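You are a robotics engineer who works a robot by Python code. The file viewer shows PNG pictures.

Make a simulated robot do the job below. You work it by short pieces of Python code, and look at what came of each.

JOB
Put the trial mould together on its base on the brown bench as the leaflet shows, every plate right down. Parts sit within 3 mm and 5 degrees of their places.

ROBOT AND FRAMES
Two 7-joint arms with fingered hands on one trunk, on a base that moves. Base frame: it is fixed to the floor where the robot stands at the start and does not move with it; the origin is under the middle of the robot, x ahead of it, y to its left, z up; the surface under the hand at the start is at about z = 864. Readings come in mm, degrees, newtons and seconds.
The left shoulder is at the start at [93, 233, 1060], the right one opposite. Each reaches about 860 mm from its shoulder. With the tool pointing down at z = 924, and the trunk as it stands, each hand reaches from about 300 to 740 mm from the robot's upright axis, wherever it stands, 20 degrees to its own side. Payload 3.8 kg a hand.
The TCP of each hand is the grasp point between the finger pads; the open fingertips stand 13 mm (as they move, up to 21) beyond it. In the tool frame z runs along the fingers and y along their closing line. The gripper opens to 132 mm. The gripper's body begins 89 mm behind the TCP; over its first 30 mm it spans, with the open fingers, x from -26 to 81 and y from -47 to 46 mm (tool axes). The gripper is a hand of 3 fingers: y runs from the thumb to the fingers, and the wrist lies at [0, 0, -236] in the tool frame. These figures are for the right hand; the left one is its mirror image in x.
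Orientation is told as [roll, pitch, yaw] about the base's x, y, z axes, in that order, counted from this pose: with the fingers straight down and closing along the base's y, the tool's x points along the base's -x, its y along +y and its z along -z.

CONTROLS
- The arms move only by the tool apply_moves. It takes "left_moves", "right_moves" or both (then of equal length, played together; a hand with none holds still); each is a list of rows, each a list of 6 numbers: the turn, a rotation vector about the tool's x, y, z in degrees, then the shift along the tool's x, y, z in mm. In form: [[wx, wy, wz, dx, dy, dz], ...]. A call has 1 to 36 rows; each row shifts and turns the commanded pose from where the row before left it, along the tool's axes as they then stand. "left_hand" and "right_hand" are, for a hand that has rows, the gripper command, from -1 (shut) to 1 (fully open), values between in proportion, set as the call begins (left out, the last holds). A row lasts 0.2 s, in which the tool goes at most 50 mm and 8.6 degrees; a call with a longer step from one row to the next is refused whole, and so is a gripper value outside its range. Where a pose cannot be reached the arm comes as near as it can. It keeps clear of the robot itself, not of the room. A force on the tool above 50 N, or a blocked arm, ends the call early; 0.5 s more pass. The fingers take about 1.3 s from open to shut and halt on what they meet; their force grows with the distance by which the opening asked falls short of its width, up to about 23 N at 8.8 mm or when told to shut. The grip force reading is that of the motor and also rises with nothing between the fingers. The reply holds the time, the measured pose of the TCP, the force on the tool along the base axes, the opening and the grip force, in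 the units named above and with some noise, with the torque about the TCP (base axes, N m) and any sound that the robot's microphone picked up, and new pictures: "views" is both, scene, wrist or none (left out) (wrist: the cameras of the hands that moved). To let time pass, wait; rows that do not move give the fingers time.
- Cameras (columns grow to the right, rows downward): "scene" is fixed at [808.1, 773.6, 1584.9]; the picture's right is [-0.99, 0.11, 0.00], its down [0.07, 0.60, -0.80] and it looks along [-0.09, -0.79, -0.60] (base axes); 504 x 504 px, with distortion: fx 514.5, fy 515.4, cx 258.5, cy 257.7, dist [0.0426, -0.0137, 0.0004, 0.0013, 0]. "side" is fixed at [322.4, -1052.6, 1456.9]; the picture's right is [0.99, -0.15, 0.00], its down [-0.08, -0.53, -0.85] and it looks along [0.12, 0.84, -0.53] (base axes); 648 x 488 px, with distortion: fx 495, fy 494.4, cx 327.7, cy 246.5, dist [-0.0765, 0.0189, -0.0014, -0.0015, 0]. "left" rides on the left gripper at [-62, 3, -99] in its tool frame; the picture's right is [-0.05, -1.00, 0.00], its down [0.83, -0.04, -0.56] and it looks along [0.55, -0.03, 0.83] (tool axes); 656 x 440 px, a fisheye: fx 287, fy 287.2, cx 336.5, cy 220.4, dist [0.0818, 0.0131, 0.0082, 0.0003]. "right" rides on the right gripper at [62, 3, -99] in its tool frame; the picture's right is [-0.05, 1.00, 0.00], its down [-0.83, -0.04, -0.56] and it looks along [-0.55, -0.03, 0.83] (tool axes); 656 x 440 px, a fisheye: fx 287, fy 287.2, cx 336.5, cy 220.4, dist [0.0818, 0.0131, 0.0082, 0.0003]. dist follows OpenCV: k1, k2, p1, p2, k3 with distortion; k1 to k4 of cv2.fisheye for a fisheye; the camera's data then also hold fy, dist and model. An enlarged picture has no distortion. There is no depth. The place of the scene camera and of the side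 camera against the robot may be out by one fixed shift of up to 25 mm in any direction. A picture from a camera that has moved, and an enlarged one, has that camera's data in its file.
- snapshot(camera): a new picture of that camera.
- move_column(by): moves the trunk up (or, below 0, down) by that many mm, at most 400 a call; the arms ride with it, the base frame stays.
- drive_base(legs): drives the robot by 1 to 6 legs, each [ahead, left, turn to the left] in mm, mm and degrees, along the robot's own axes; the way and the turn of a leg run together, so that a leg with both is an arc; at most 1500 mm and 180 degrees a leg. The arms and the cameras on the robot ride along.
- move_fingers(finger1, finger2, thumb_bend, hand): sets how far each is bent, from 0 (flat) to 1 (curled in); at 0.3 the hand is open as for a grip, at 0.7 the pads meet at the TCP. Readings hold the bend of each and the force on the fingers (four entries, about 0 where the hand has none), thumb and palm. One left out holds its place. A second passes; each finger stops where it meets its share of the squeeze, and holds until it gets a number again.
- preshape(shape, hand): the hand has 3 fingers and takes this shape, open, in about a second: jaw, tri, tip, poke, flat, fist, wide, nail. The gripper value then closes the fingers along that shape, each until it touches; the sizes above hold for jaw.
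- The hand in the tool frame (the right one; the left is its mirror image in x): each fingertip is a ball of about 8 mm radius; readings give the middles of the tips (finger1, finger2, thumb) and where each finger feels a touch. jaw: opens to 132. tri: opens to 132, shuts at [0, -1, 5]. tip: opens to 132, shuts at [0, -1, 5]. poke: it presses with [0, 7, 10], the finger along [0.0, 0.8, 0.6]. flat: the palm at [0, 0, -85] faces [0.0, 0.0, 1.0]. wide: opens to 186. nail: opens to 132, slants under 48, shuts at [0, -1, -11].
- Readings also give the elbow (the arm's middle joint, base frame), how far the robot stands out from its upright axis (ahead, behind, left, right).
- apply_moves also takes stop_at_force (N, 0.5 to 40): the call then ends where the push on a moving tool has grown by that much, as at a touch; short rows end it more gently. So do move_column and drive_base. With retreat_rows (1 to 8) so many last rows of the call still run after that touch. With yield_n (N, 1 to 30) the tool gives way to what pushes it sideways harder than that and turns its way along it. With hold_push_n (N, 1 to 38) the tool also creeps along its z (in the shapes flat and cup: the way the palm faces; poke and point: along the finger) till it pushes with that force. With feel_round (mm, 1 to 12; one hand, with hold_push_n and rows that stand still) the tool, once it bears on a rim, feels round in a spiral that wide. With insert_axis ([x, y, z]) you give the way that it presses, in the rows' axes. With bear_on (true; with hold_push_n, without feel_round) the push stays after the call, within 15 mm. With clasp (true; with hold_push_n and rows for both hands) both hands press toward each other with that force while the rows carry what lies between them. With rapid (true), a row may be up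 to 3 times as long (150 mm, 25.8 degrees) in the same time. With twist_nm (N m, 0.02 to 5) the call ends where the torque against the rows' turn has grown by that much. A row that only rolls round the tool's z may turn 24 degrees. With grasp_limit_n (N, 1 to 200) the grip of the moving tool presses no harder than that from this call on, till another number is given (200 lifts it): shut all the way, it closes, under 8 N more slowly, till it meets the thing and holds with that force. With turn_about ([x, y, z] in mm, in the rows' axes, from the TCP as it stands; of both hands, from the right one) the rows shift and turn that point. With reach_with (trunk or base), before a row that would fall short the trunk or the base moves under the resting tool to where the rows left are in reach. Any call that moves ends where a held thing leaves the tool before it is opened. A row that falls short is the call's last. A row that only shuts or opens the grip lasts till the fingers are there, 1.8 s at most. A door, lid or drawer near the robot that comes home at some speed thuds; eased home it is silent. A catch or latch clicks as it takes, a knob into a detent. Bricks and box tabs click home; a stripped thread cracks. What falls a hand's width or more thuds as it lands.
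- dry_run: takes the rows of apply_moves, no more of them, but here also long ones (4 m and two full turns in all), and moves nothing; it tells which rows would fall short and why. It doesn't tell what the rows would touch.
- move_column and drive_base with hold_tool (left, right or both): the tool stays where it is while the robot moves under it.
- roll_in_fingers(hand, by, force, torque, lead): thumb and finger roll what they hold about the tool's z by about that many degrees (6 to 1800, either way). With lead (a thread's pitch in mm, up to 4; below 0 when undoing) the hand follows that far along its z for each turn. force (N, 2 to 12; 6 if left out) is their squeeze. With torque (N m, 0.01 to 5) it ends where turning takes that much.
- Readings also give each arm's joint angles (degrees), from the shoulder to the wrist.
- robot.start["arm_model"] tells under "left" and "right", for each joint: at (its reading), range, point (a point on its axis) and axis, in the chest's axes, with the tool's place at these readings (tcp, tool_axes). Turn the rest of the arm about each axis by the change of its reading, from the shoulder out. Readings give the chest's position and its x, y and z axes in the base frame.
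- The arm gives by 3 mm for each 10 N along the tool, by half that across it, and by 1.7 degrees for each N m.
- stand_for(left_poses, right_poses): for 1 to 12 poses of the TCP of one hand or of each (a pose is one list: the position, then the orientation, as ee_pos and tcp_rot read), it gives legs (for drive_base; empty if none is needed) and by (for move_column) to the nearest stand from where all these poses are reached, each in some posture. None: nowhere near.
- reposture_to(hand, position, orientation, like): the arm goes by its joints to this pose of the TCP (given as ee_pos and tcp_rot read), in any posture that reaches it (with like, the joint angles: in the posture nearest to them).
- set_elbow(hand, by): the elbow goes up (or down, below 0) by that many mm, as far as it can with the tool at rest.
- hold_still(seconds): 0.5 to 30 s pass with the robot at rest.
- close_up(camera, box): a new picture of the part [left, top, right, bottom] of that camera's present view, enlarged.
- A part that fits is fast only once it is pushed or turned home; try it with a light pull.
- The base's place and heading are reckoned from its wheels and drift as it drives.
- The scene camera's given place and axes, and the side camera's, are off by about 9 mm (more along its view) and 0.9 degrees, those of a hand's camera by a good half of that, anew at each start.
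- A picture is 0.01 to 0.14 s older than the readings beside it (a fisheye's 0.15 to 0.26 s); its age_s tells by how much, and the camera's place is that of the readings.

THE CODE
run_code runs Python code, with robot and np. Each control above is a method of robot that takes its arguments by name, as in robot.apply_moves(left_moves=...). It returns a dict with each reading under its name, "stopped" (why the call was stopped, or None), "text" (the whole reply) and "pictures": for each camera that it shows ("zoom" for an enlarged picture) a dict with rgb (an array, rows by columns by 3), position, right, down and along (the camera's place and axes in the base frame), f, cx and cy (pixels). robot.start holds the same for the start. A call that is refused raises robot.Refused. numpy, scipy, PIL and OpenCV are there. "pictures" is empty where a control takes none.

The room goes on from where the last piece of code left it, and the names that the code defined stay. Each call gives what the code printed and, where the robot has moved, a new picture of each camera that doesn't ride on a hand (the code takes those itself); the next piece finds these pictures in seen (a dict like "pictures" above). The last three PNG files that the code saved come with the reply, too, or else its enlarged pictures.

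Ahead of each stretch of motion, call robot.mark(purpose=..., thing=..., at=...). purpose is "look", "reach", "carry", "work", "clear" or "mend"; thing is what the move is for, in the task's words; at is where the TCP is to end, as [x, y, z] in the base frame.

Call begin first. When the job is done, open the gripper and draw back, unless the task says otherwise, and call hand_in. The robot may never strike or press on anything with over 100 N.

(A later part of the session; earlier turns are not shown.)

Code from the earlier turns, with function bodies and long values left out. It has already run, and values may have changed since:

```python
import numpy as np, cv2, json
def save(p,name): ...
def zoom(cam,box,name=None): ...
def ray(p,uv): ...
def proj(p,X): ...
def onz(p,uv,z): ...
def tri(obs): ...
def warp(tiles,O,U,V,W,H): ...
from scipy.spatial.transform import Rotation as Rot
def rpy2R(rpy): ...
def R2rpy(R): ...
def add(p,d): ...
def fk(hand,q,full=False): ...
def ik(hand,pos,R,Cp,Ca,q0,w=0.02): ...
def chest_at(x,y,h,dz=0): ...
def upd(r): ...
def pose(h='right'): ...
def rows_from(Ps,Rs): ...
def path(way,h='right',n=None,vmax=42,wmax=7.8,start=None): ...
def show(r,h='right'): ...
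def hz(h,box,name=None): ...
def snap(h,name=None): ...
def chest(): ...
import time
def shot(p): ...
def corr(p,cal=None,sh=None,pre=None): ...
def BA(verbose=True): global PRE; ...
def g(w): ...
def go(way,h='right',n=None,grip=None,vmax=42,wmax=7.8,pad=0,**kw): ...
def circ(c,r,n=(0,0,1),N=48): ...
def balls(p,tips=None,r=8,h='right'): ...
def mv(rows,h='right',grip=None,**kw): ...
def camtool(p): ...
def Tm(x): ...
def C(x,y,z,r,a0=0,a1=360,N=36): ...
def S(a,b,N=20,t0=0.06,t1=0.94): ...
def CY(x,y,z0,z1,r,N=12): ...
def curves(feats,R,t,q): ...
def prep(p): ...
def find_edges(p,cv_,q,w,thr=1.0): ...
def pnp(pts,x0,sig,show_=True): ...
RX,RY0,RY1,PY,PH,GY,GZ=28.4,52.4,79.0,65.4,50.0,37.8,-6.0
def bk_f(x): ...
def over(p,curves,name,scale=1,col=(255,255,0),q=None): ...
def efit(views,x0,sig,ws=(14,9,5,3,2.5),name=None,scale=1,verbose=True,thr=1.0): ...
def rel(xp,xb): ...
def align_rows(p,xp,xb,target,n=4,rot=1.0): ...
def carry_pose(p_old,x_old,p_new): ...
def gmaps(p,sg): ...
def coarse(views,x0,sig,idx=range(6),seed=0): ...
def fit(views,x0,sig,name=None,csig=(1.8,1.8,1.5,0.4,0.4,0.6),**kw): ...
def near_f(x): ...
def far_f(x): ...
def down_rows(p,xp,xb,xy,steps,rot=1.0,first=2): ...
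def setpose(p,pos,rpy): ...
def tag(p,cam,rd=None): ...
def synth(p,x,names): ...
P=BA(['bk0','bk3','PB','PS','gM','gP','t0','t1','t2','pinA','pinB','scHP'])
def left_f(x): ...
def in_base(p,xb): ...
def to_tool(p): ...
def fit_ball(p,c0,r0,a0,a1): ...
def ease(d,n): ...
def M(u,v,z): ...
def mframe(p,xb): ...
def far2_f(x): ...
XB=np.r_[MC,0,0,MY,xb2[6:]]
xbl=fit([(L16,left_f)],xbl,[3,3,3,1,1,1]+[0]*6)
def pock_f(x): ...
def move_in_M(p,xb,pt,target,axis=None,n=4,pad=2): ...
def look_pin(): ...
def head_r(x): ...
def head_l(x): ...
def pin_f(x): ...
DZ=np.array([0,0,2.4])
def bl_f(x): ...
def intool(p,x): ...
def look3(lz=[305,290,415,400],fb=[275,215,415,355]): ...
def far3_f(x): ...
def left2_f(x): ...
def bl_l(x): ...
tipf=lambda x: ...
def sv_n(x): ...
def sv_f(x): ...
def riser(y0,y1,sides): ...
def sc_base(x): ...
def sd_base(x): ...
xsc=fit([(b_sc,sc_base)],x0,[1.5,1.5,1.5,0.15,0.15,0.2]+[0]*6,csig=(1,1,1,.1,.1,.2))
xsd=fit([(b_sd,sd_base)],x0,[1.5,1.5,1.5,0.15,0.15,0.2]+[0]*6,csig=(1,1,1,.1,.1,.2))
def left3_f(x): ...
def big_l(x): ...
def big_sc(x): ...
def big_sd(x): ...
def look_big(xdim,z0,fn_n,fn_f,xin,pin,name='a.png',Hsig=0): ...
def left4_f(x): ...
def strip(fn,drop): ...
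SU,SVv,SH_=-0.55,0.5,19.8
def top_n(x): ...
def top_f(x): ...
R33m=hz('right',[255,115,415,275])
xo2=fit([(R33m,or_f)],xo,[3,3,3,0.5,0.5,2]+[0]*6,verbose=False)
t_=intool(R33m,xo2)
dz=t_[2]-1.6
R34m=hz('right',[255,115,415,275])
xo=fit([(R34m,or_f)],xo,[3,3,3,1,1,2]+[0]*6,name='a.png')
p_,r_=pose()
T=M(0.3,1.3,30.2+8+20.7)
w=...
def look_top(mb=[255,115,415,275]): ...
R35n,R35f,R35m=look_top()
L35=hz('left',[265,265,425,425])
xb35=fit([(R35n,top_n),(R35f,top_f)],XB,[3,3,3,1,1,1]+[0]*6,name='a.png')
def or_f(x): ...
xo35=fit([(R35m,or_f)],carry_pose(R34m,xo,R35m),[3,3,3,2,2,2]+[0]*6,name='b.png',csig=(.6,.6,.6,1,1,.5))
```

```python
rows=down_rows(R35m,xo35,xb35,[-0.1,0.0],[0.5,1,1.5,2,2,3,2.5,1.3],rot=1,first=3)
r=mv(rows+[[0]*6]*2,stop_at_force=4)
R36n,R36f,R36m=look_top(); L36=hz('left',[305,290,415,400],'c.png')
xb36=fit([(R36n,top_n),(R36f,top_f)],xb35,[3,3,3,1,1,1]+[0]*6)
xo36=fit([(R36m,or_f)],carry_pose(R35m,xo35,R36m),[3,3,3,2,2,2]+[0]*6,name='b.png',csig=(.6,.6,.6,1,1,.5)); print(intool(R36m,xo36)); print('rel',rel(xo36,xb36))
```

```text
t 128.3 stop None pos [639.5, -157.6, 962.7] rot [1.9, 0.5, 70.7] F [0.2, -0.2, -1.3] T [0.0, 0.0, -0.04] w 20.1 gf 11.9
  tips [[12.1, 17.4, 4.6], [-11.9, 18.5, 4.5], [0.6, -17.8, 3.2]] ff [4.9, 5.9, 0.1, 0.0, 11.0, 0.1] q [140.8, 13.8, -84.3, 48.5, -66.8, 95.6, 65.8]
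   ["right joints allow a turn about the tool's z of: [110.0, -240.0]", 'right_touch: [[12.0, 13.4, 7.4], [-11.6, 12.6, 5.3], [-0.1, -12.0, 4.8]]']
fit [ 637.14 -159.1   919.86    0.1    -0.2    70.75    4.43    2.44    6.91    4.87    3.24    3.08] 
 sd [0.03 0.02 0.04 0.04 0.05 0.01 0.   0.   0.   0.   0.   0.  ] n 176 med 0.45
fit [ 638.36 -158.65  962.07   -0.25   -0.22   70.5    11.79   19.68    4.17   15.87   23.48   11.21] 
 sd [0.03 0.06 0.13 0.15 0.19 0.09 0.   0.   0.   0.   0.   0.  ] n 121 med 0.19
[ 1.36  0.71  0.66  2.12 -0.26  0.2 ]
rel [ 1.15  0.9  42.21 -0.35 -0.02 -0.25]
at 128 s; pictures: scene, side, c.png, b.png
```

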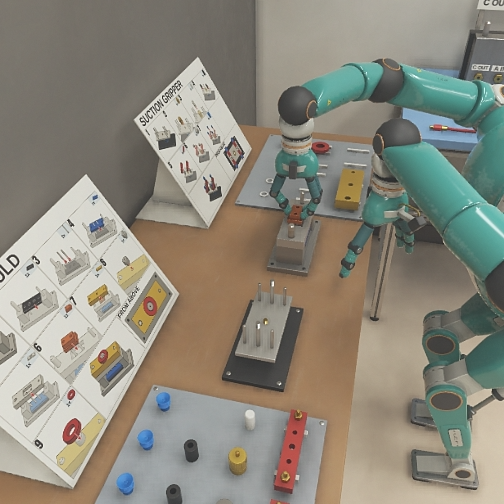

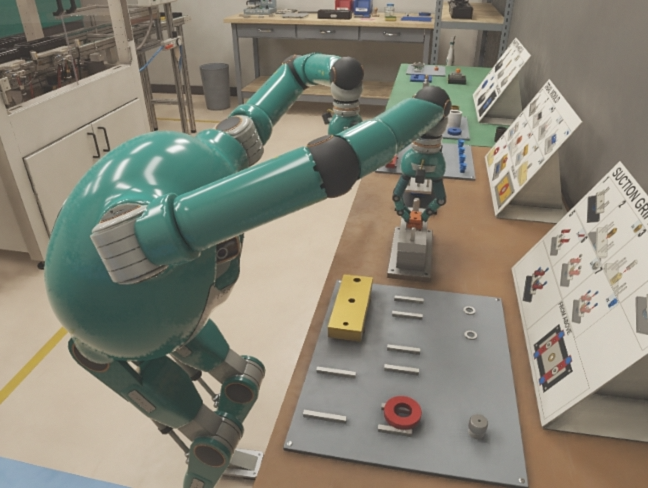

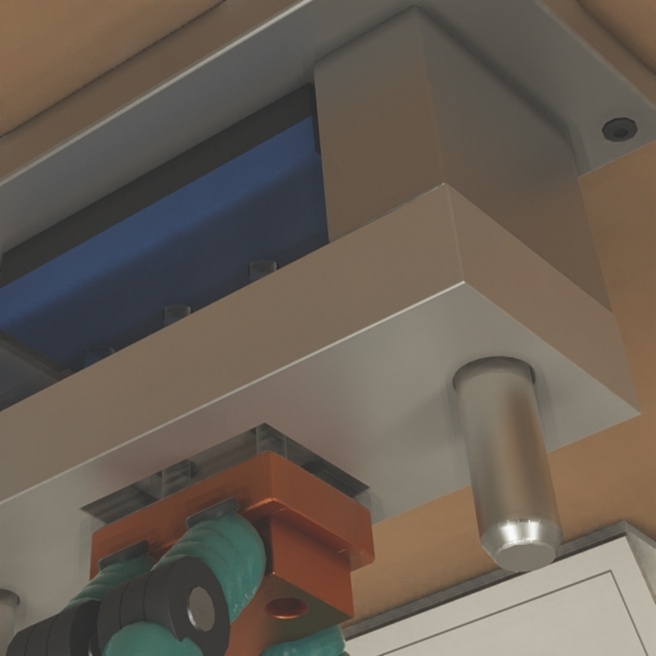

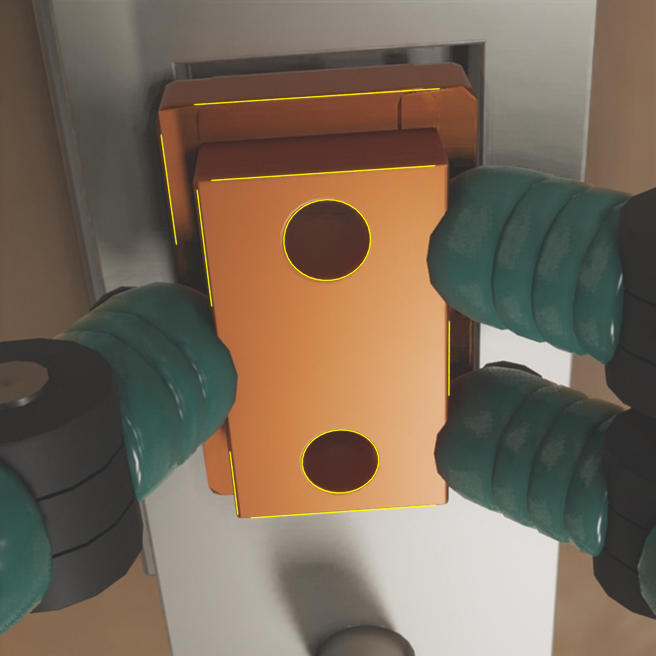

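```python
r=mv(down_rows(R36m,xo36,xb36,[-0.5,0.45],[0.3,0.3],rot=0,first=2)+[[0]*6]*2)
R37n,R37f,R37m=look_top()
xb37=fit([(R37n,top_n),(R37f,top_f)],xb36,[3,3,3,1,1,1]+[0]*6,verbose=False)
xo37=fit([(R37m,or_f)],carry_pose(R36m,xo36,R37m),[3,3,3,2,2,2]+[0]*6,verbose=False,csig=(.6,.6,.6,1,1,.5)); e=rel(xo37,xb37); print('rel',e)
if abs(e[0]+0.55)<0.7 and abs(e[1]-0.5)<0.7:
    r=mv(down_rows(R37m,xo37,xb37,[-0.5,0.45],[1,1.5,1.5,2,2,2,1.5,1,1],rot=0,first=2),stop_at_force=4)
    time.sleep(0.3)
hz('right',[255,115,415,275],'a.png'); hz('left',[305,290,415,400],'b.png')
```

```text
t 129.2 stop None pos [638.3, -157.4, 962.0] rot [1.9, 0.6, 70.6] F [0.8, -0.4, -1.3] T [0.0, 0.02, 0.01] w 20.1 gf 12.1
  tips [[12.1, 17.4, 4.6], [-11.9, 18.5, 4.5], [0.6, -17.8, 3.2]] ff [4.8, 6.0, 0.0, 0.1, 11.0, 0.0] q [140.7, 14.2, -84.3, 49.4, -66.7, 95.4, 66.4]
   ["right joints allow a turn about the tool's z of: [110.0, -240.0]", 'right_touch: [[12.2, 14.3, 7.9], [-11.8, 12.0, 5.1], [0.8, -11.9, 5.9]]']
rel [-0.42  0.35 42.02 -0.14 -0.02 -0.2 ]
t 131.4 stop stopped in row 9 (right hand): the force on the tool changed by as much as was asked; the commanded pose now lies on the row's line, as far along as the tool got pos [637.6, -156.5, 952.7] rot [1.8, 0.6, 70.6] F [0.4, -0.3, 0.2] T [0.01, -0.07, 0.01] w 19.9 gf 11.5
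  tips [[12.1, 17.4, 4.6], [-11.9, 18.5, 4.5], [0.6, -17.8, 3.2]] ff [4.8, 6.7, 0.0, 0.0, 13.6, 0.1] q [140.0, 14.2, -84.6, 50.3, -67.2, 94.5, 66.8]
   ["right joints allow a turn about the tool's z of: [110.0, -240.0]", "stopped in row 9 (right hand): the force on the tool changed by as much as was asked; the commanded pose now lies on the row's line, as far along as the tool got", 'right_touch: [[12.6, 14.4, 9.3], [-10.9, 12.8, 5.2], [-0.9, -13.8, 5.3]]']
at 131 s; pictures: scene, side, a.png, b.png
```

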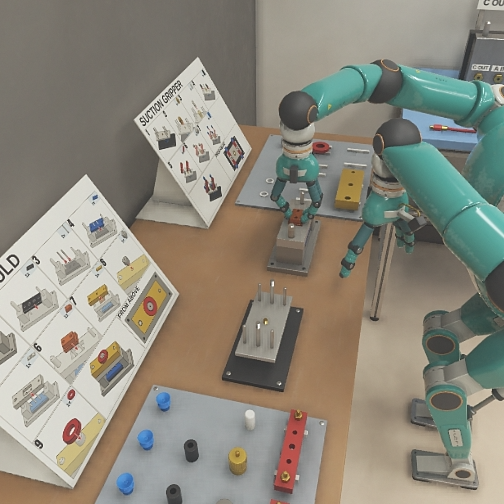

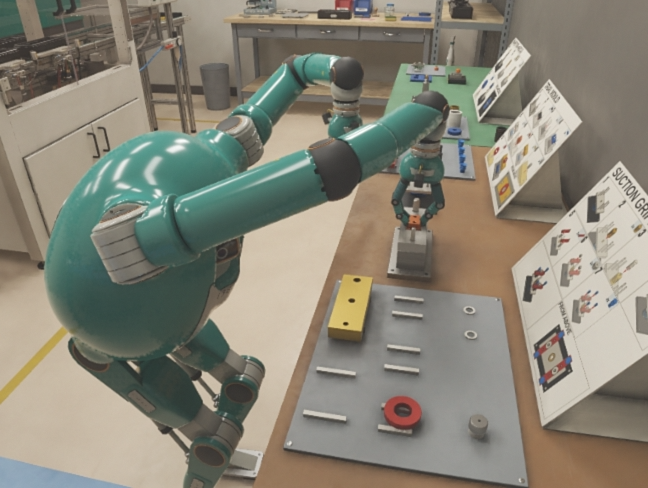

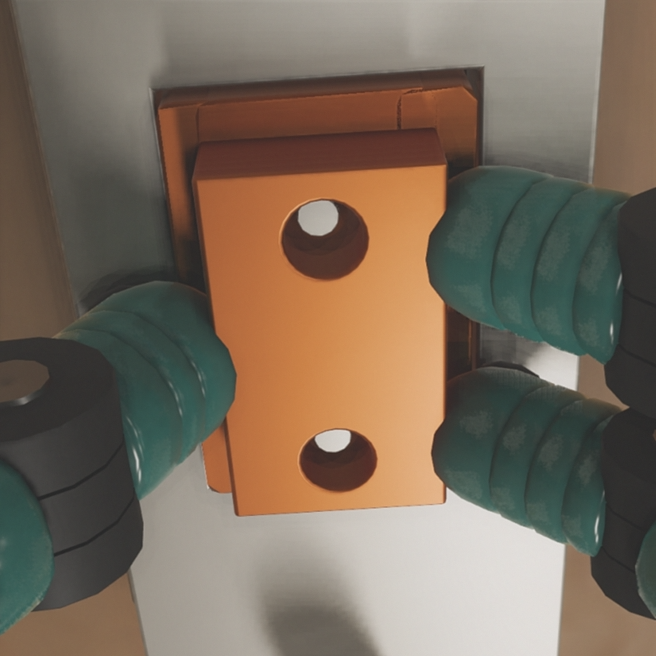

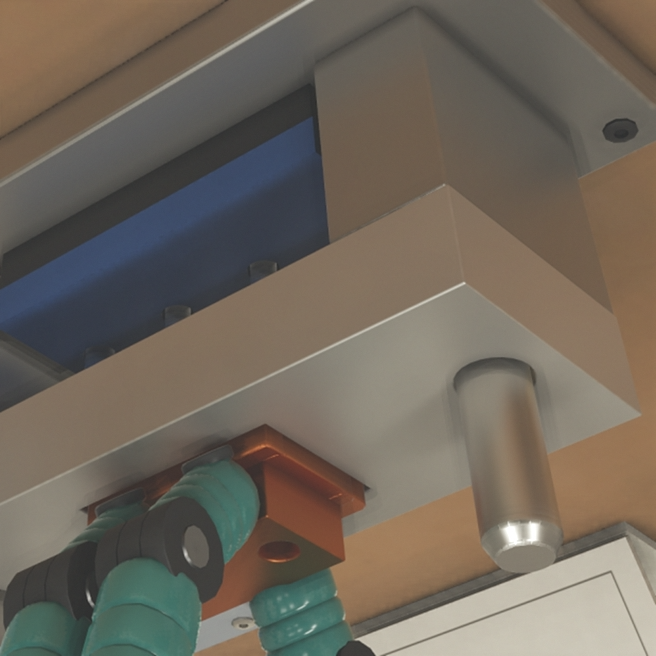

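```python
robot.mark(purpose="clear",thing="orange insert",at=[637.,-157.,992.])
r=mv([[0,0,0,0,0,-0.4]]+[[0]*6]*2,grip=g(40))
p_,r_=pose()
r=go([[p_[0],p_[1],994,0,0,70.6]],vmax=25,pad=1,grip=g(74),grasp_limit_n=200)
R38n=hz('right',[245,0,415,170]); R38f=hz('right',[260,130,420,290]); R38m=hz('right',[270,85,390,205]); hz('left',[305,290,415,400],'b.png')
xb38=fit([(R38n,top_n),(R38f,top_f)],XB,[3,3,3,1,1,1]+[0]*6,verbose=False)
def or_f2(x):
    w,l,rh,W,L,h=x[6:12]
    return [C(0,-12.92,0,rh),C(0,12.92,0,rh),S((w,-l,0),(w,l,0)),S((-w,-l,0),(-w,l,0)),S((w,l,0),(-w,l,0)),S((w,-l,0),(-w,-l,0))],x[:6]
L38=hz('left',[265,255,425,415]); xl=fit([(L38,left4_f)],xbl,[0.5,0.5,0.5,0.1,0.1,0.1]+[0]*6,csig=(.5,.5,.5,.1,.1,.1),verbose=False)
x=fit([(mframe(R38m,xb38),or_f2),(mframe(L38,xl),or_f2)],np.r_[-0.5,0.4,30.3,0,0,90,xo[6:]],[2,2,3,2,2,2]+[0]*6,name='a.png',csig=(.6,.6,1.2,.3,.3,.5))
```

```text
t 133.0 stop None pos [637.4, -156.4, 953.0] rot [1.9, 0.6, 70.6] F [-0.4, -0.4, 0.0] T [-0.01, 0.0, -0.02] w 39.6 gf 0.1
  tips [[12.4, 27.8, 5.4], [-11.7, 27.2, 5.3], [-0.2, -29.8, 3.7]] ff [0.0, 0.1, 0.0, 0.1, 0.0, 0.0] q [140.0, 14.2, -84.5, 50.3, -67.1, 94.5, 66.8]
   ["right joints allow a turn about the tool's z of: [110.0, -240.0]"]
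t 134.4 stop None pos [638.0, -159.2, 995.0] rot [0.1, 0.1, 70.6] F [0.6, 0.6, 0.0] T [0.03, 0.01, 0.02] w 73.9 gf 0.1
  tips [[12.2, 44.5, 4.3], [-11.7, 44.1, 5.3], [0.8, -46.4, 4.2]] ff [0.0, 0.1, 0.1, 0.0, 0.0, 0.0] q [143.7, 14.5, -83.2, 48.0, -66.6, 97.3, 65.9]
   ["right joints allow a turn about the tool's z of: [110.0, -240.0]"]
fit [-1.1   1.08 29.58  0.17 -0.1  90.03 11.79 19.68  4.17 15.87 23.48 11.21] 
 sd [0.02 0.02 0.03 0.09 0.2  0.07 0.   0.   0.   0.   0.   0.  ] n 214 med 0.18
at 134 s; pictures: scene, side, b.png, a.png
```

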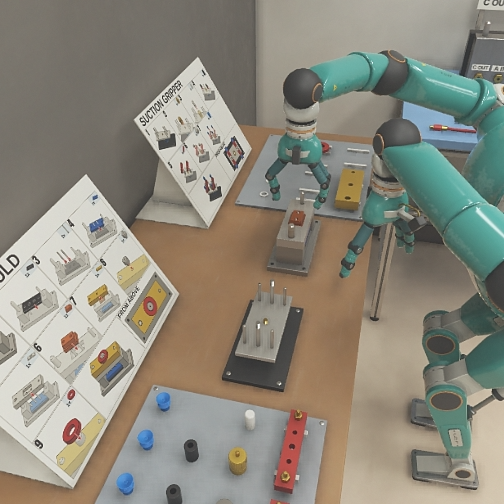

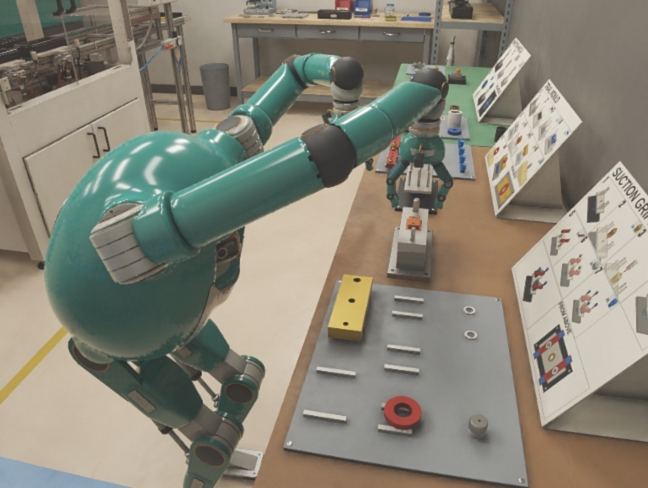

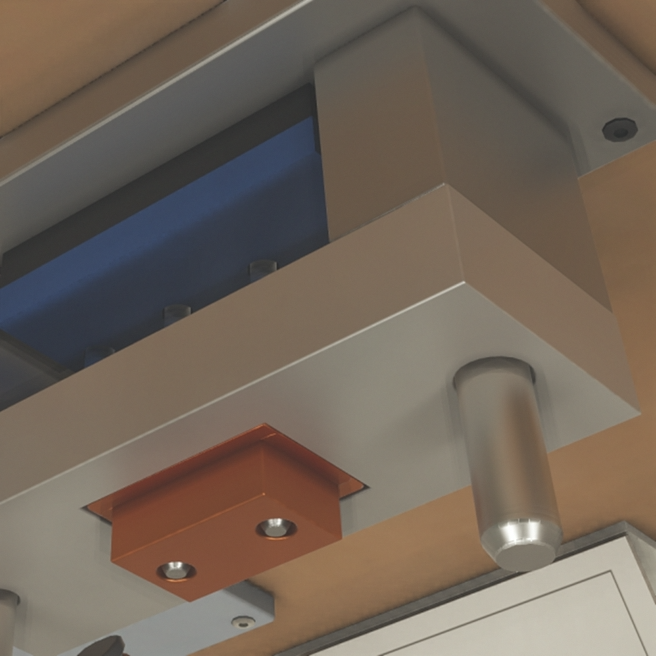

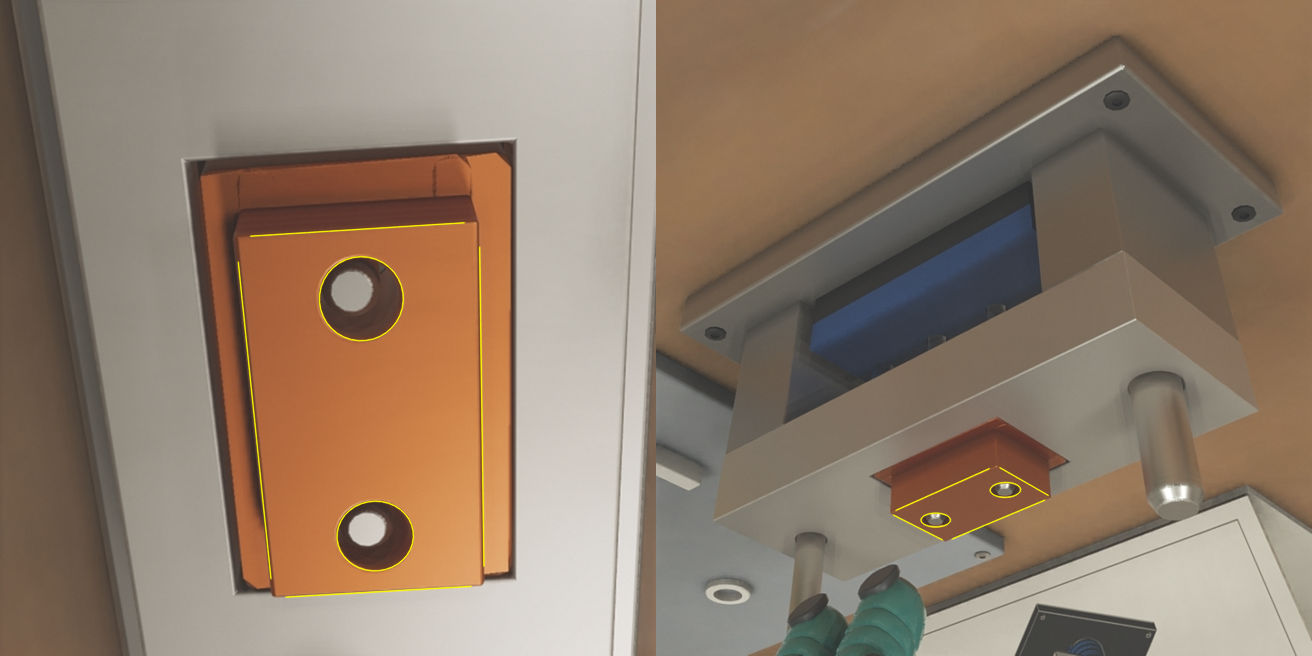

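```python
yC=(P['yB']+P['yS'])/2+DZ; d_=P['yB']-P['yS']; yY=np.degrees(np.arctan2(d_[1],d_[0])); print(yC,yY,P['yM'])
robot.mark(purpose="reach",thing="yellow plate",at=[float(yC[0]),float(yC[1]),897.])
w=[[570,-215,1000,0,0,70.6],[485,-325,975,0,0,70.6],[yC[0],yC[1],938,0,0,yY]]
r=go(w,pad=2)
R39n=hz('right',[235,0,425,170]); R39f=hz('right',[255,140,415,300]); snap('right','b.png')
def ye_n(x):
    W,L,rs,rb,rm=x[6:11]
    return [C(0,-PY,0,rs),S((W,-L,0),(-W,-L,0)),S((W,-L,0),(W,-14,0)),S((-W,-L,0),(-W,-24,0))],x[:6]
def ye_f(x):
    W,L,rs,rb,rm=x[6:11]
    return [C(0,PY,0,rb),S((W,L,0),(-W,L,0)),S((W,L,0),(W,16,0)),S((-W,L,0),(-W,26,0)),C(0,0,0,rm)],x[:6]
xy=fit([(R39n,ye_n),(R39f,ye_f)],np.r_[yC,0,0,yY,28.56,79.14,5.23,7.6,6.5],[3,3,3,2,2,2,0.5,0.5,0.5,0.5,1.5],name='a.png'); print(intool(R39n,xy))
```

```text
[ 465.3  -352.33  900.61] 70.72011618676972 [ 465.3  -352.51  898.23]
t 136.9 stop None pos [464.7, -350.5, 937.8] rot [0.0, -0.4, 70.7] F [-0.5, -0.2, 0.3] T [-0.01, 0.02, 0.02] w 73.9 gf 0.0
  tips [[12.2, 44.5, 4.3], [-12.3, 45.6, 5.2], [0.8, -46.4, 4.2]] ff [0.0, 0.0, 0.1, 0.1, 0.1, 0.0] q [134.4, 64.6, -81.9, 119.2, -68.0, 86.4, 83.8]
   ["right joints allow a turn about the tool's z of: [90.0, -260.0]"]
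fit [ 465.38 -353.27  901.44   -0.04   -0.03   70.85   28.55   79.17    5.02    7.5     6.53] 
 sd [0.02 0.03 0.08 0.05 0.17 0.02 0.03 0.04 0.02 0.03 0.03] n 179 med 0.13
[ 2.65 -1.56 36.34  0.03  0.44 -0.15]
at 137 s; pictures: scene, side, b.png, a.png
```

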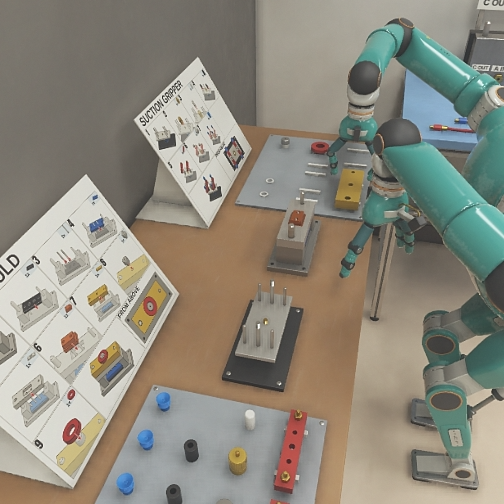

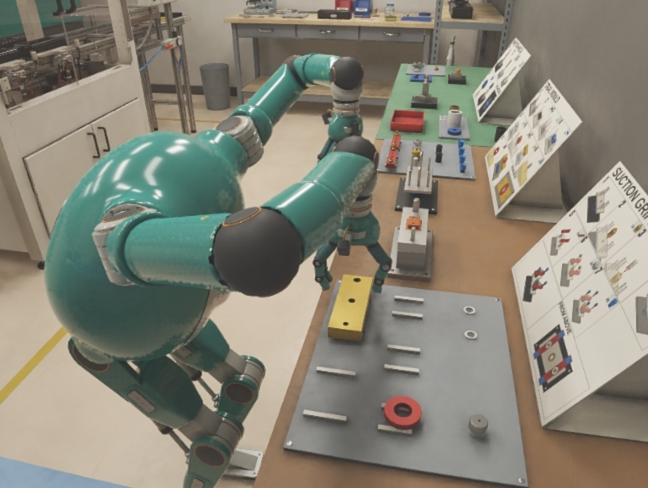

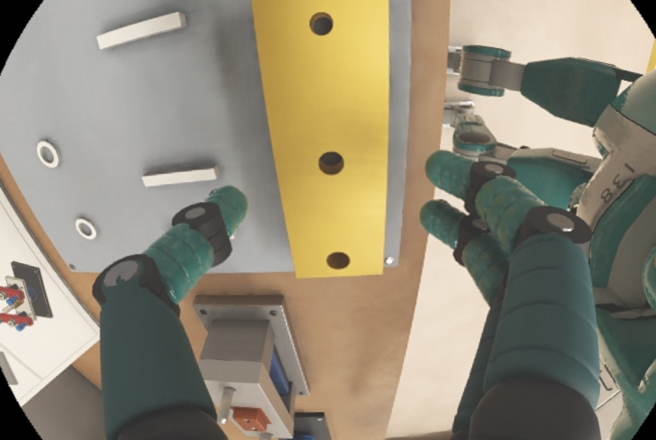

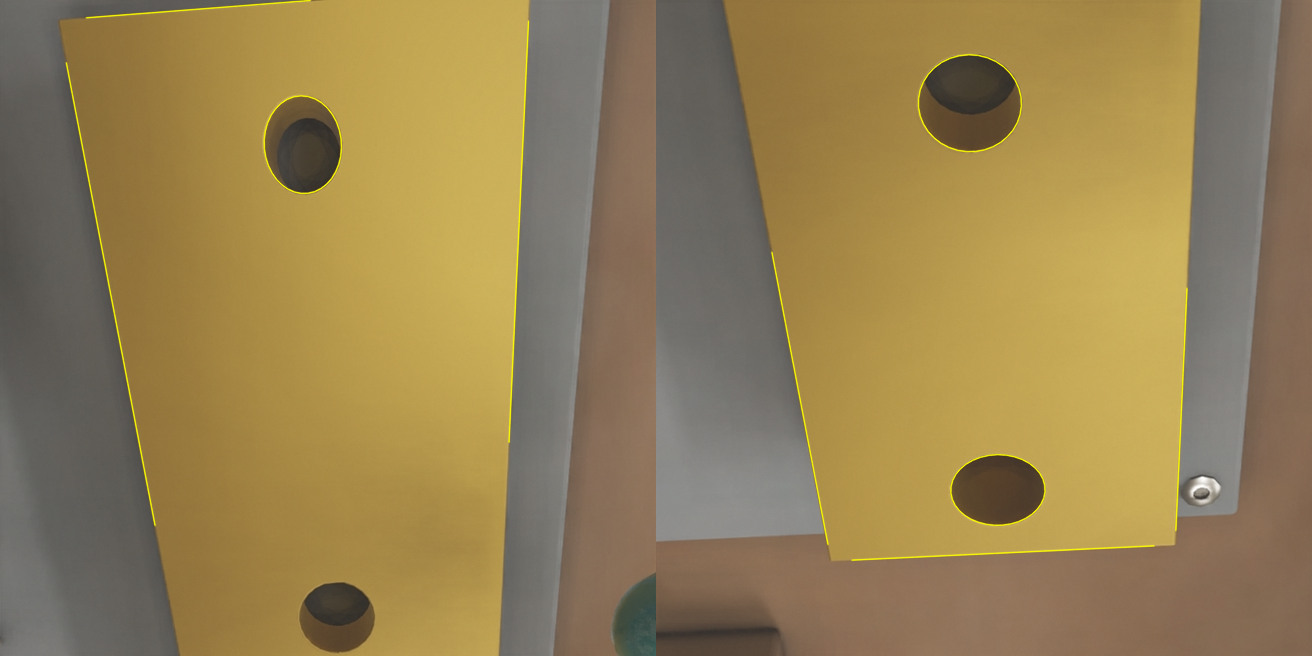

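```python
r=mv(ease([0,0,0,2.6,-1.1,39.8],5)+[[0]*6])
r=mv([[0]*6]*5,grip=-1)
R40n=hz('right',[205,0,445,170]); R40f=hz('right',[255,170,425,340])
xy=fit([(R40n,ye_n),(R40f,ye_f)],xy,[3,3,3,2,2,2]+[0]*5); it=intool(R40n,xy); print(it)
ok=r['right_grip_force']>18 and all(isinstance(t,list) for t in r['right_touch'])
if ok:
    T=M(it[1],it[0]+0.5,50+9+23.5+it[2]); p_,r_=pose()
    robot.mark(purpose="carry",thing="yellow plate",at=[float(T[0]),float(T[1]),959.])
    w=[[p_[0],p_[1],915,0,0,70.7],[p_[0]+12,p_[1]+10,985,0,0,70.7],[545,-262,1025,0,0,70.7],[*M(-12,-14,103),0,0,70.7],[*M(it[1],it[0],93),0,0,70.7],[*T,0,0,70.7]]
    r=go(w,vmax=26,pad=3)
    R41n,R41h,xy41,xb41,xm=None,None,None,None,None
    hz('left',[260,275,430,440],'a.png')
```

```text
t 138.2 stop None pos [464.3, -351.1, 898.3] rot [0.0, -0.4, 70.7] F [0.7, 0.0, 0.4] T [0.0, 0.02, -0.01] w 73.9 gf 0.1
  tips [[12.2, 44.5, 4.3], [-12.3, 45.6, 5.2], [0.8, -46.4, 4.2]] ff [0.1, 0.1, 0.0, 0.1, 0.0, 0.0] q [130.1, 63.9, -83.9, 121.3, -73.3, 82.9, 85.2]
   ["right joints allow a turn about the tool's z of: [90.0, -260.0]"]
t 140.0 stop None pos [464.7, -351.4, 898.2] rot [0.1, -0.4, 70.8] F [1.8, -0.1, 0.3] T [0.0, 0.03, -0.02] w 52.0 gf 23.2
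  tips [[12.4, 33.4, 5.2], [-12.4, 34.3, 5.0], [-0.3, -34.6, 4.1]] ff [10.7, 10.7, 0.0, 0.0, 22.4, 0.1] q [130.1, 63.9, -83.9, 121.3, -73.3, 82.9, 85.1]
   ["right joints allow a turn about the tool's z of: [90.0, -260.0]", 'right_touch: [[11.8, 29.3, 4.8], [-11.8, 29.8, 4.4], [-0.3, -29.3, 3.8]]']
fit [ 464.28 -352.76  902.45    0.06   -0.08   70.91   28.55   79.17    5.02    7.5     6.53] 
 sd [0.02 0.02 0.03 0.03 0.12 0.01 0.   0.   0.   0.   0.  ] n 174 med 0.19
[ 1.4  -0.04 -4.26  0.18  0.34 -0.11]
t 144.1 stop None pos [637.8, -156.1, 995.0] rot [-0.2, 0.1, 70.6] F [-0.1, -0.5, -5.0] T [0.02, -0.01, -0.02] w 52.0 gf 23.2
  tips [[12.4, 33.4, 5.2], [-12.4, 34.3, 5.0], [-0.3, -34.6, 4.1]] ff [10.8, 10.8, 0.0, 0.0, 21.6, 0.1] q [143.4, 14.7, -82.4, 48.8, -67.5, 97.3, 66.6]
   ["right joints allow a turn about the tool's z of: [110.0, -240.0]", 'right_touch: [[11.7, 28.8, 5.0], [-12.6, 29.5, 5.3], [-0.6, -29.6, 3.7]]']
at 144 s; pictures: scene, side, a.png
```

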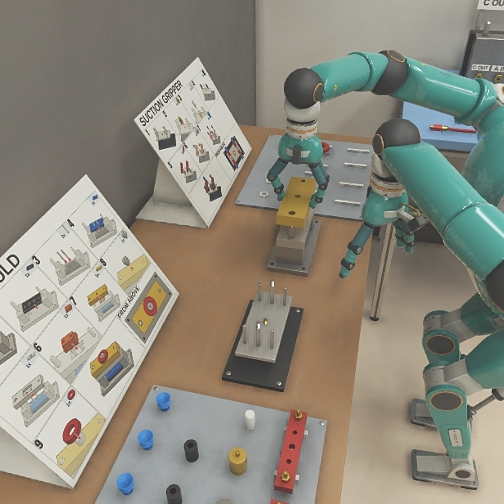

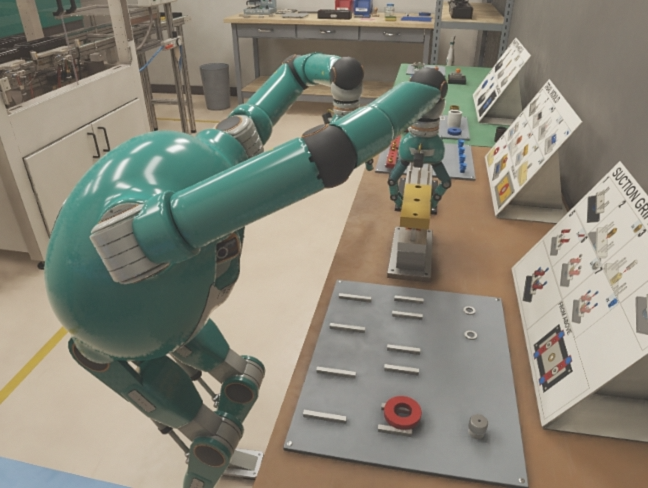

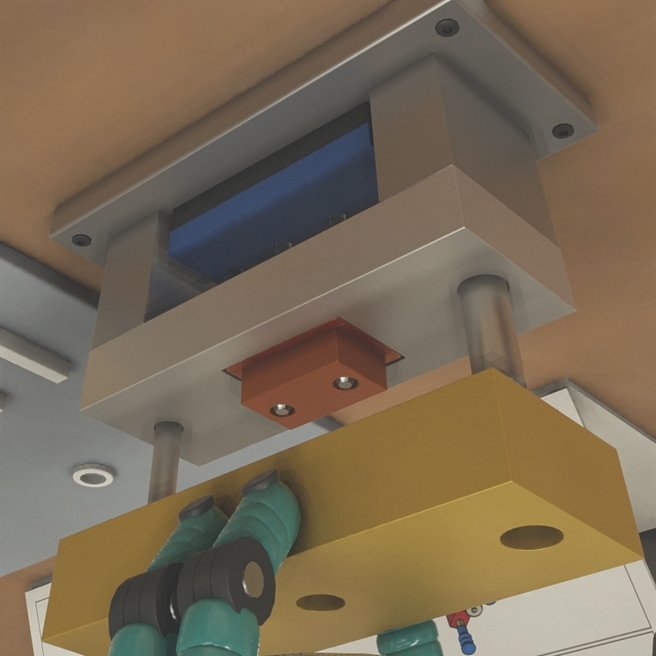

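```python
def left3_f(x):
    rs,fs,rb,fb,c1_,c2_=x[6:12]; W,L=28.56,79.14; a,b,h=SU,SVv,SH_; B=44.0;BL=98.5
    return [CY(0,PY,23,38,rb),CY(0,-PY,23,40,rs),S((-RX,RY0,-2),(-RX,RY0,-40)),S((RX,RY1,-2),(RX,RY1,-40)),S((-RX,-RY1,-2),(-RX,-RY1,-40)),
            S((a-W,b+L,h),(a+W,b+L,h)),S((a-W,b+L,h),(a-W,b-L,h),30),S((a-W,b-L,h),(a+W,b-L,h)),S((a-W,b-L,h),(a-W,b-L,0),8),S((a+W,b+L,h),(a+W,b+L,0),8),S((a+W,b+L,h),(a+W,b+L-14,h),6)],x[:6]
def look_big(xdim,z0,fn_n,fn_f,xin,pin,name='a.png',Hsig=0):
    l_=hz('left',[260,275,430,440]); c_=tag(zoom('scene',[258,167,342,251]),'scene'); s_=tag(zoom('side',[360,175,468,256]),'side')
    n_=hz('right',[205,0,445,170]); f_=hz('right',[255,170,425,340]); h_=hz('right',[285,0,355,60])
    xl=fit([(l_,left3_f)],xbl,[3,3,3,0.2,0.2,0.3]+[0]*6,verbose=False); print('left base',xl[:6])
    x=fit([(mframe(l_,xl),big_l),(mframe(c_,xsc),big_sc),(mframe(s_,xsd),big_sd)],np.r_[0,0,z0,0,0,90,xdim],[3,3,3,2,2,2]+[0]*(len(xdim)-1)+[Hsig],name=name,scale=0.8,csig=(1.8,1.8,1.8,.6,.6,.6))
    xr=fit([(n_,fn_n),(f_,fn_f)],carry_pose(pin,xin,n_),[3,3,3,2,2,2]+[0]*(len(xin)-6),verbose=False,csig=(.5,.5,.5,.4,.4,.3)); print('in tool',intool(n_,xr))
    Rm,tm=Tm(x); Rr,tr_=Tm(xr); Rb=Rr@Rm.T; tb=tr_-Rb@tm; e=Rot.from_matrix(Rb).as_euler('xyz',degrees=True); xb=np.r_[tb,e[0],e[1],e[2]+90,XB[6:]]
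    print('base via plate',xb[:6]); 
    over(h_,curves([C(0,-PY,PH,2.44),C(0,-PY,PH-3.24,4.43)],*Tm(xb),corr(h_)),'b.png')
    return n_,h_,xr,xb,x
R41n,R41h,xy41,xb41,xm=look_big(np.r_[xy[6:],23.5],80,ye_n,ye_f,xy,R40n,Hsig=2)
```

```text
left base [ 634.15 -156.48  917.39    0.03    0.14   70.96]
fit [ 0.33  0.75 79.35 -0.02 -0.75 89.89 28.55 79.17  5.02  7.5   6.53 23.56] 
 sd [0.04 0.05 0.03 0.02 0.06 0.04 0.   0.   0.   0.   0.   0.05] n 384 med 0.42
in tool [ 1.45  0.04 -3.75  0.37 -0.32 -0.08]
base via plate [ 636.59 -157.65  919.4     0.24    0.17   70.8 ]
at 144 s; pictures: a.png, b.png
```

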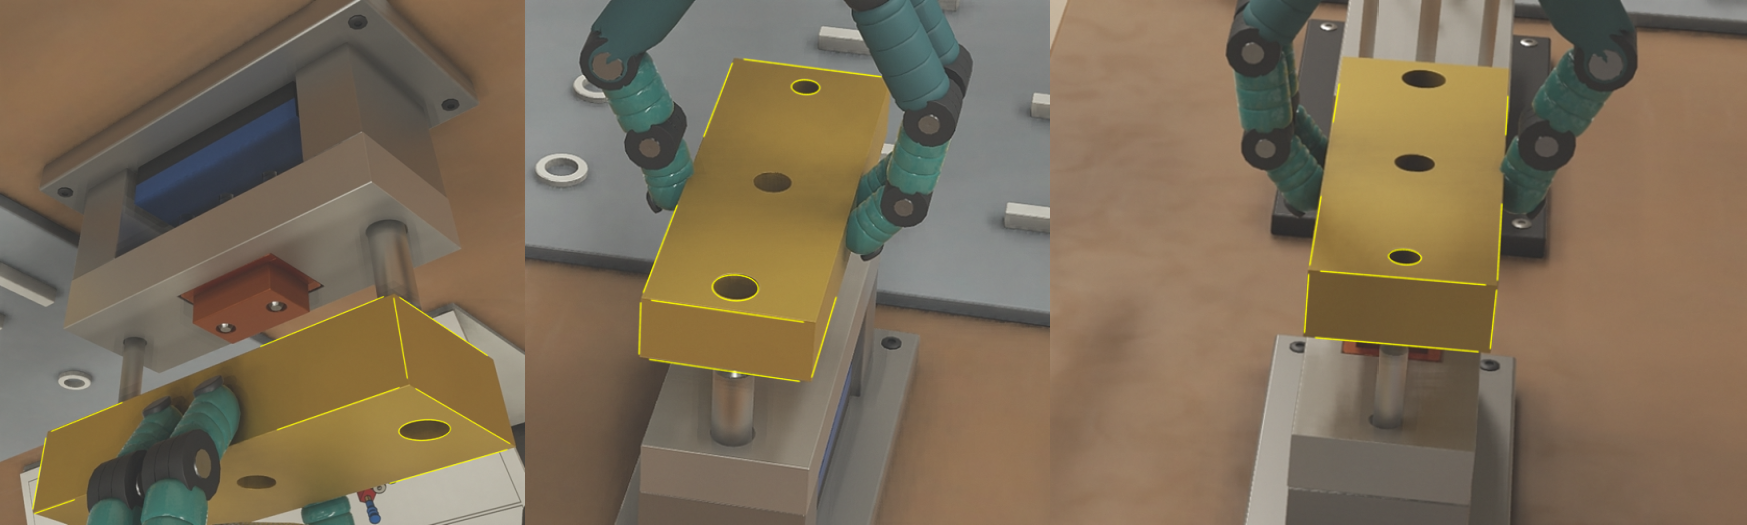

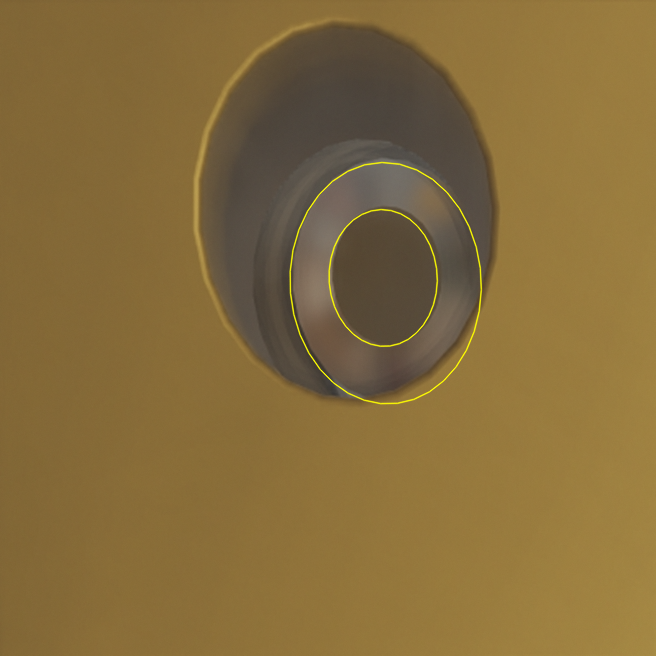

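```python
rows=down_rows(R41n,xy41,xb41,[-0.3,0.1],[0.5,1,1.5,2,2,3,4,4,4,3,2,2,2,2.5,2,1.5,1.5,1.5,1],rot=1,first=3)
r=mv(rows,stop_at_force=11)
time.sleep(0.3); snap('right','a.png'); hz('left',[265,255,425,415],'b.png')
```

```text
t 148.2 stop None pos [636.5, -158.2, 959.2] rot [0.3, 0.0, 70.6] F [-0.1, 1.5, 5.1] T [0.03, 0.03, -0.04] w 52.0 gf 23.3
  tips [[12.4, 33.4, 5.2], [-12.4, 34.3, 5.0], [-0.3, -34.6, 4.1]] ff [11.6, 11.6, 0.0, 0.0, 23.2, 0.1] q [140.0, 15.8, -83.4, 53.5, -68.8, 93.7, 68.6]
   ["right joints allow a turn about the tool's z of: [110.0, -240.0]", 'right_touch: [[11.7, 29.1, 5.2], [-11.9, 28.9, 5.5], [1.0, -29.2, 3.7]]']
at 148 s; pictures: scene, side, a.png, b.png
```

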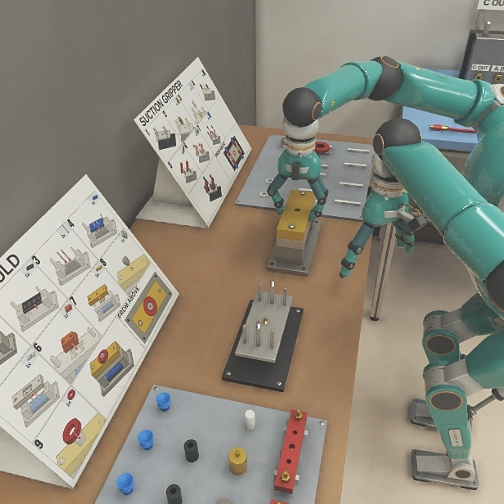

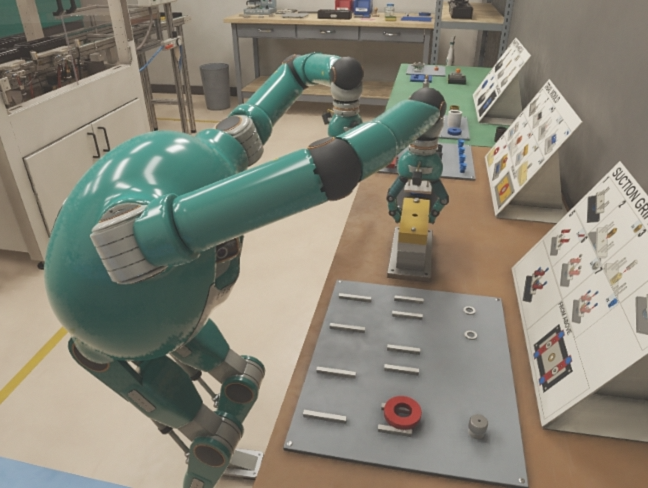

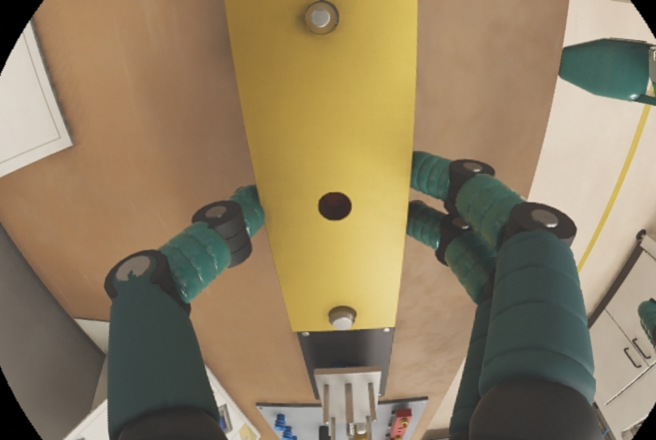

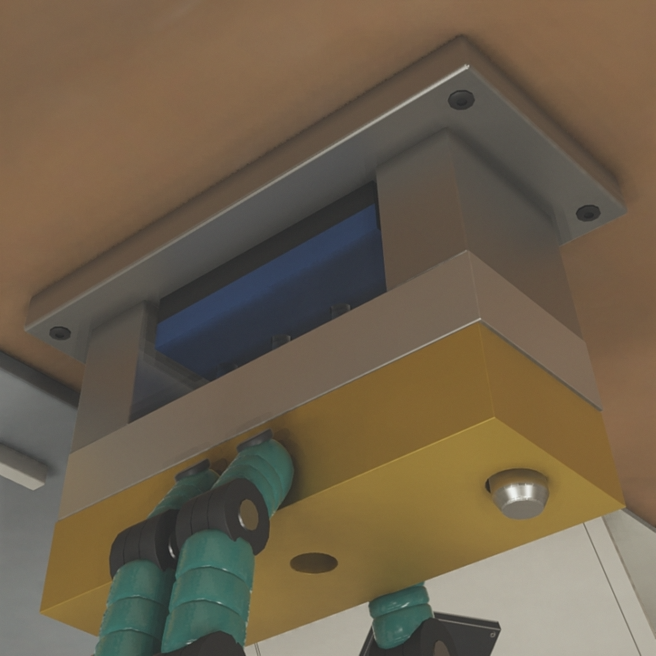

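```python
robot.mark(purpose="clear",thing="yellow plate",at=[636.,-158.,1000.])
r=mv([[0]*6]*3,grip=g(72))
p_,r_=pose()
r=go([[p_[0],p_[1],1002,0,0,70.6]],vmax=25,n=4,pad=1)
R42n=hz('right',[235,0,425,170]); R42f=hz('right',[255,140,415,300]); L42=hz('left',[265,265,425,425],'c.png')
c_=tag(zoom('scene',[258,180,342,264]),'scene'); s_=tag(zoom('side',[360,190,468,271]),'side')
xl=fit([(L42,left4_f)],xbl,[0.5,0.5,0.5,0.1,0.1,0.1]+[0]*6,csig=(.5,.5,.5,.1,.1,.1),verbose=False)
xye=fit([(mframe(L42,xl),big_l),(mframe(c_,xsc),big_sc),(mframe(s_,xsd),big_sd)],np.r_[0,0,43.3,0,0,90,xy[6:],23.56],[3,3,3,2,2,2]+[0]*6,csig=(.7,.7,.7,.2,.2,.3))
bC=P['bush']+DZ+[0.5,0,0.5]; print(bC)
robot.mark(purpose="reach",thing="sprue bush",at=[float(bC[0]),float(bC[1]),895.])
w=[[628,-230,1005,0,0,70.6],[602,-560,975,0,0,70.6],[bC[0],bC[1],928,0,0,70.6]]
r=go(w,grip=g(42),pad=2)
R43=snap('right','b.png'); R43m=hz('right',[275,105,395,225],'a.png')
```

```text
t 151.0 stop None pos [637.7, -158.4, 960.4] rot [0.3, 0.3, 70.6] F [-0.4, 0.7, -0.4] T [-0.02, 0.02, 0.03] w 70.7 gf 0.0
  tips [[11.5, 43.1, 5.2], [-12.2, 42.5, 5.5], [0.2, -44.0, 3.1]] ff [0.0, 0.0, 0.0, 0.0, 0.0, 0.1] q [140.1, 15.5, -83.4, 53.1, -68.8, 94.0, 68.5]
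   ["right joints allow a turn about the tool's z of: [110.0, -240.0]"]
t 152.2 stop None pos [636.6, -158.6, 996.8] rot [0.3, 0.1, 70.8] F [-0.1, -0.2, -0.3] T [0.0, 0.02, 0.03] w 70.6 gf 0.0
  tips [[11.5, 43.1, 5.2], [-12.2, 42.5, 5.5], [0.2, -44.0, 3.1]] ff [0.1, 0.1, 0.0, 0.0, 0.0, 0.0] q [143.3, 14.7, -82.0, 48.3, -67.4, 98.1, 66.2]
   ["right joints allow a turn about the tool's z of: [110.0, -240.0]"]
fit [ 0.01 -0.45 43.88 -0.03 -0.14 89.93 28.55 79.17  5.02  7.5   6.53 23.56] 
 sd [0.03 0.06 0.03 0.03 0.08 0.03 0.   0.   0.   0.   0.   0.  ] n 379 med 0.4
[ 595.34 -641.22  896.59]
t 155.7 stop None pos [595.1, -642.5, 925.1] rot [-0.1, -0.5, 70.7] F [0.1, -0.1, -0.4] T [0.0, -0.02, -0.03] w 41.5 gf 0.1
  tips [[11.9, 29.5, 5.9], [-12.2, 27.5, 5.3], [-0.4, -30.2, 5.0]] ff [0.1, 0.0, 0.0, 0.1, 0.0, 0.1] q [122.3, 69.1, -83.9, 65.1, -77.1, 94.0, 24.0]
   ["right joints allow a turn about the tool's z of: [150.0, -190.0]"]
at 156 s; pictures: scene, side, c.png, b.png, a.png
```

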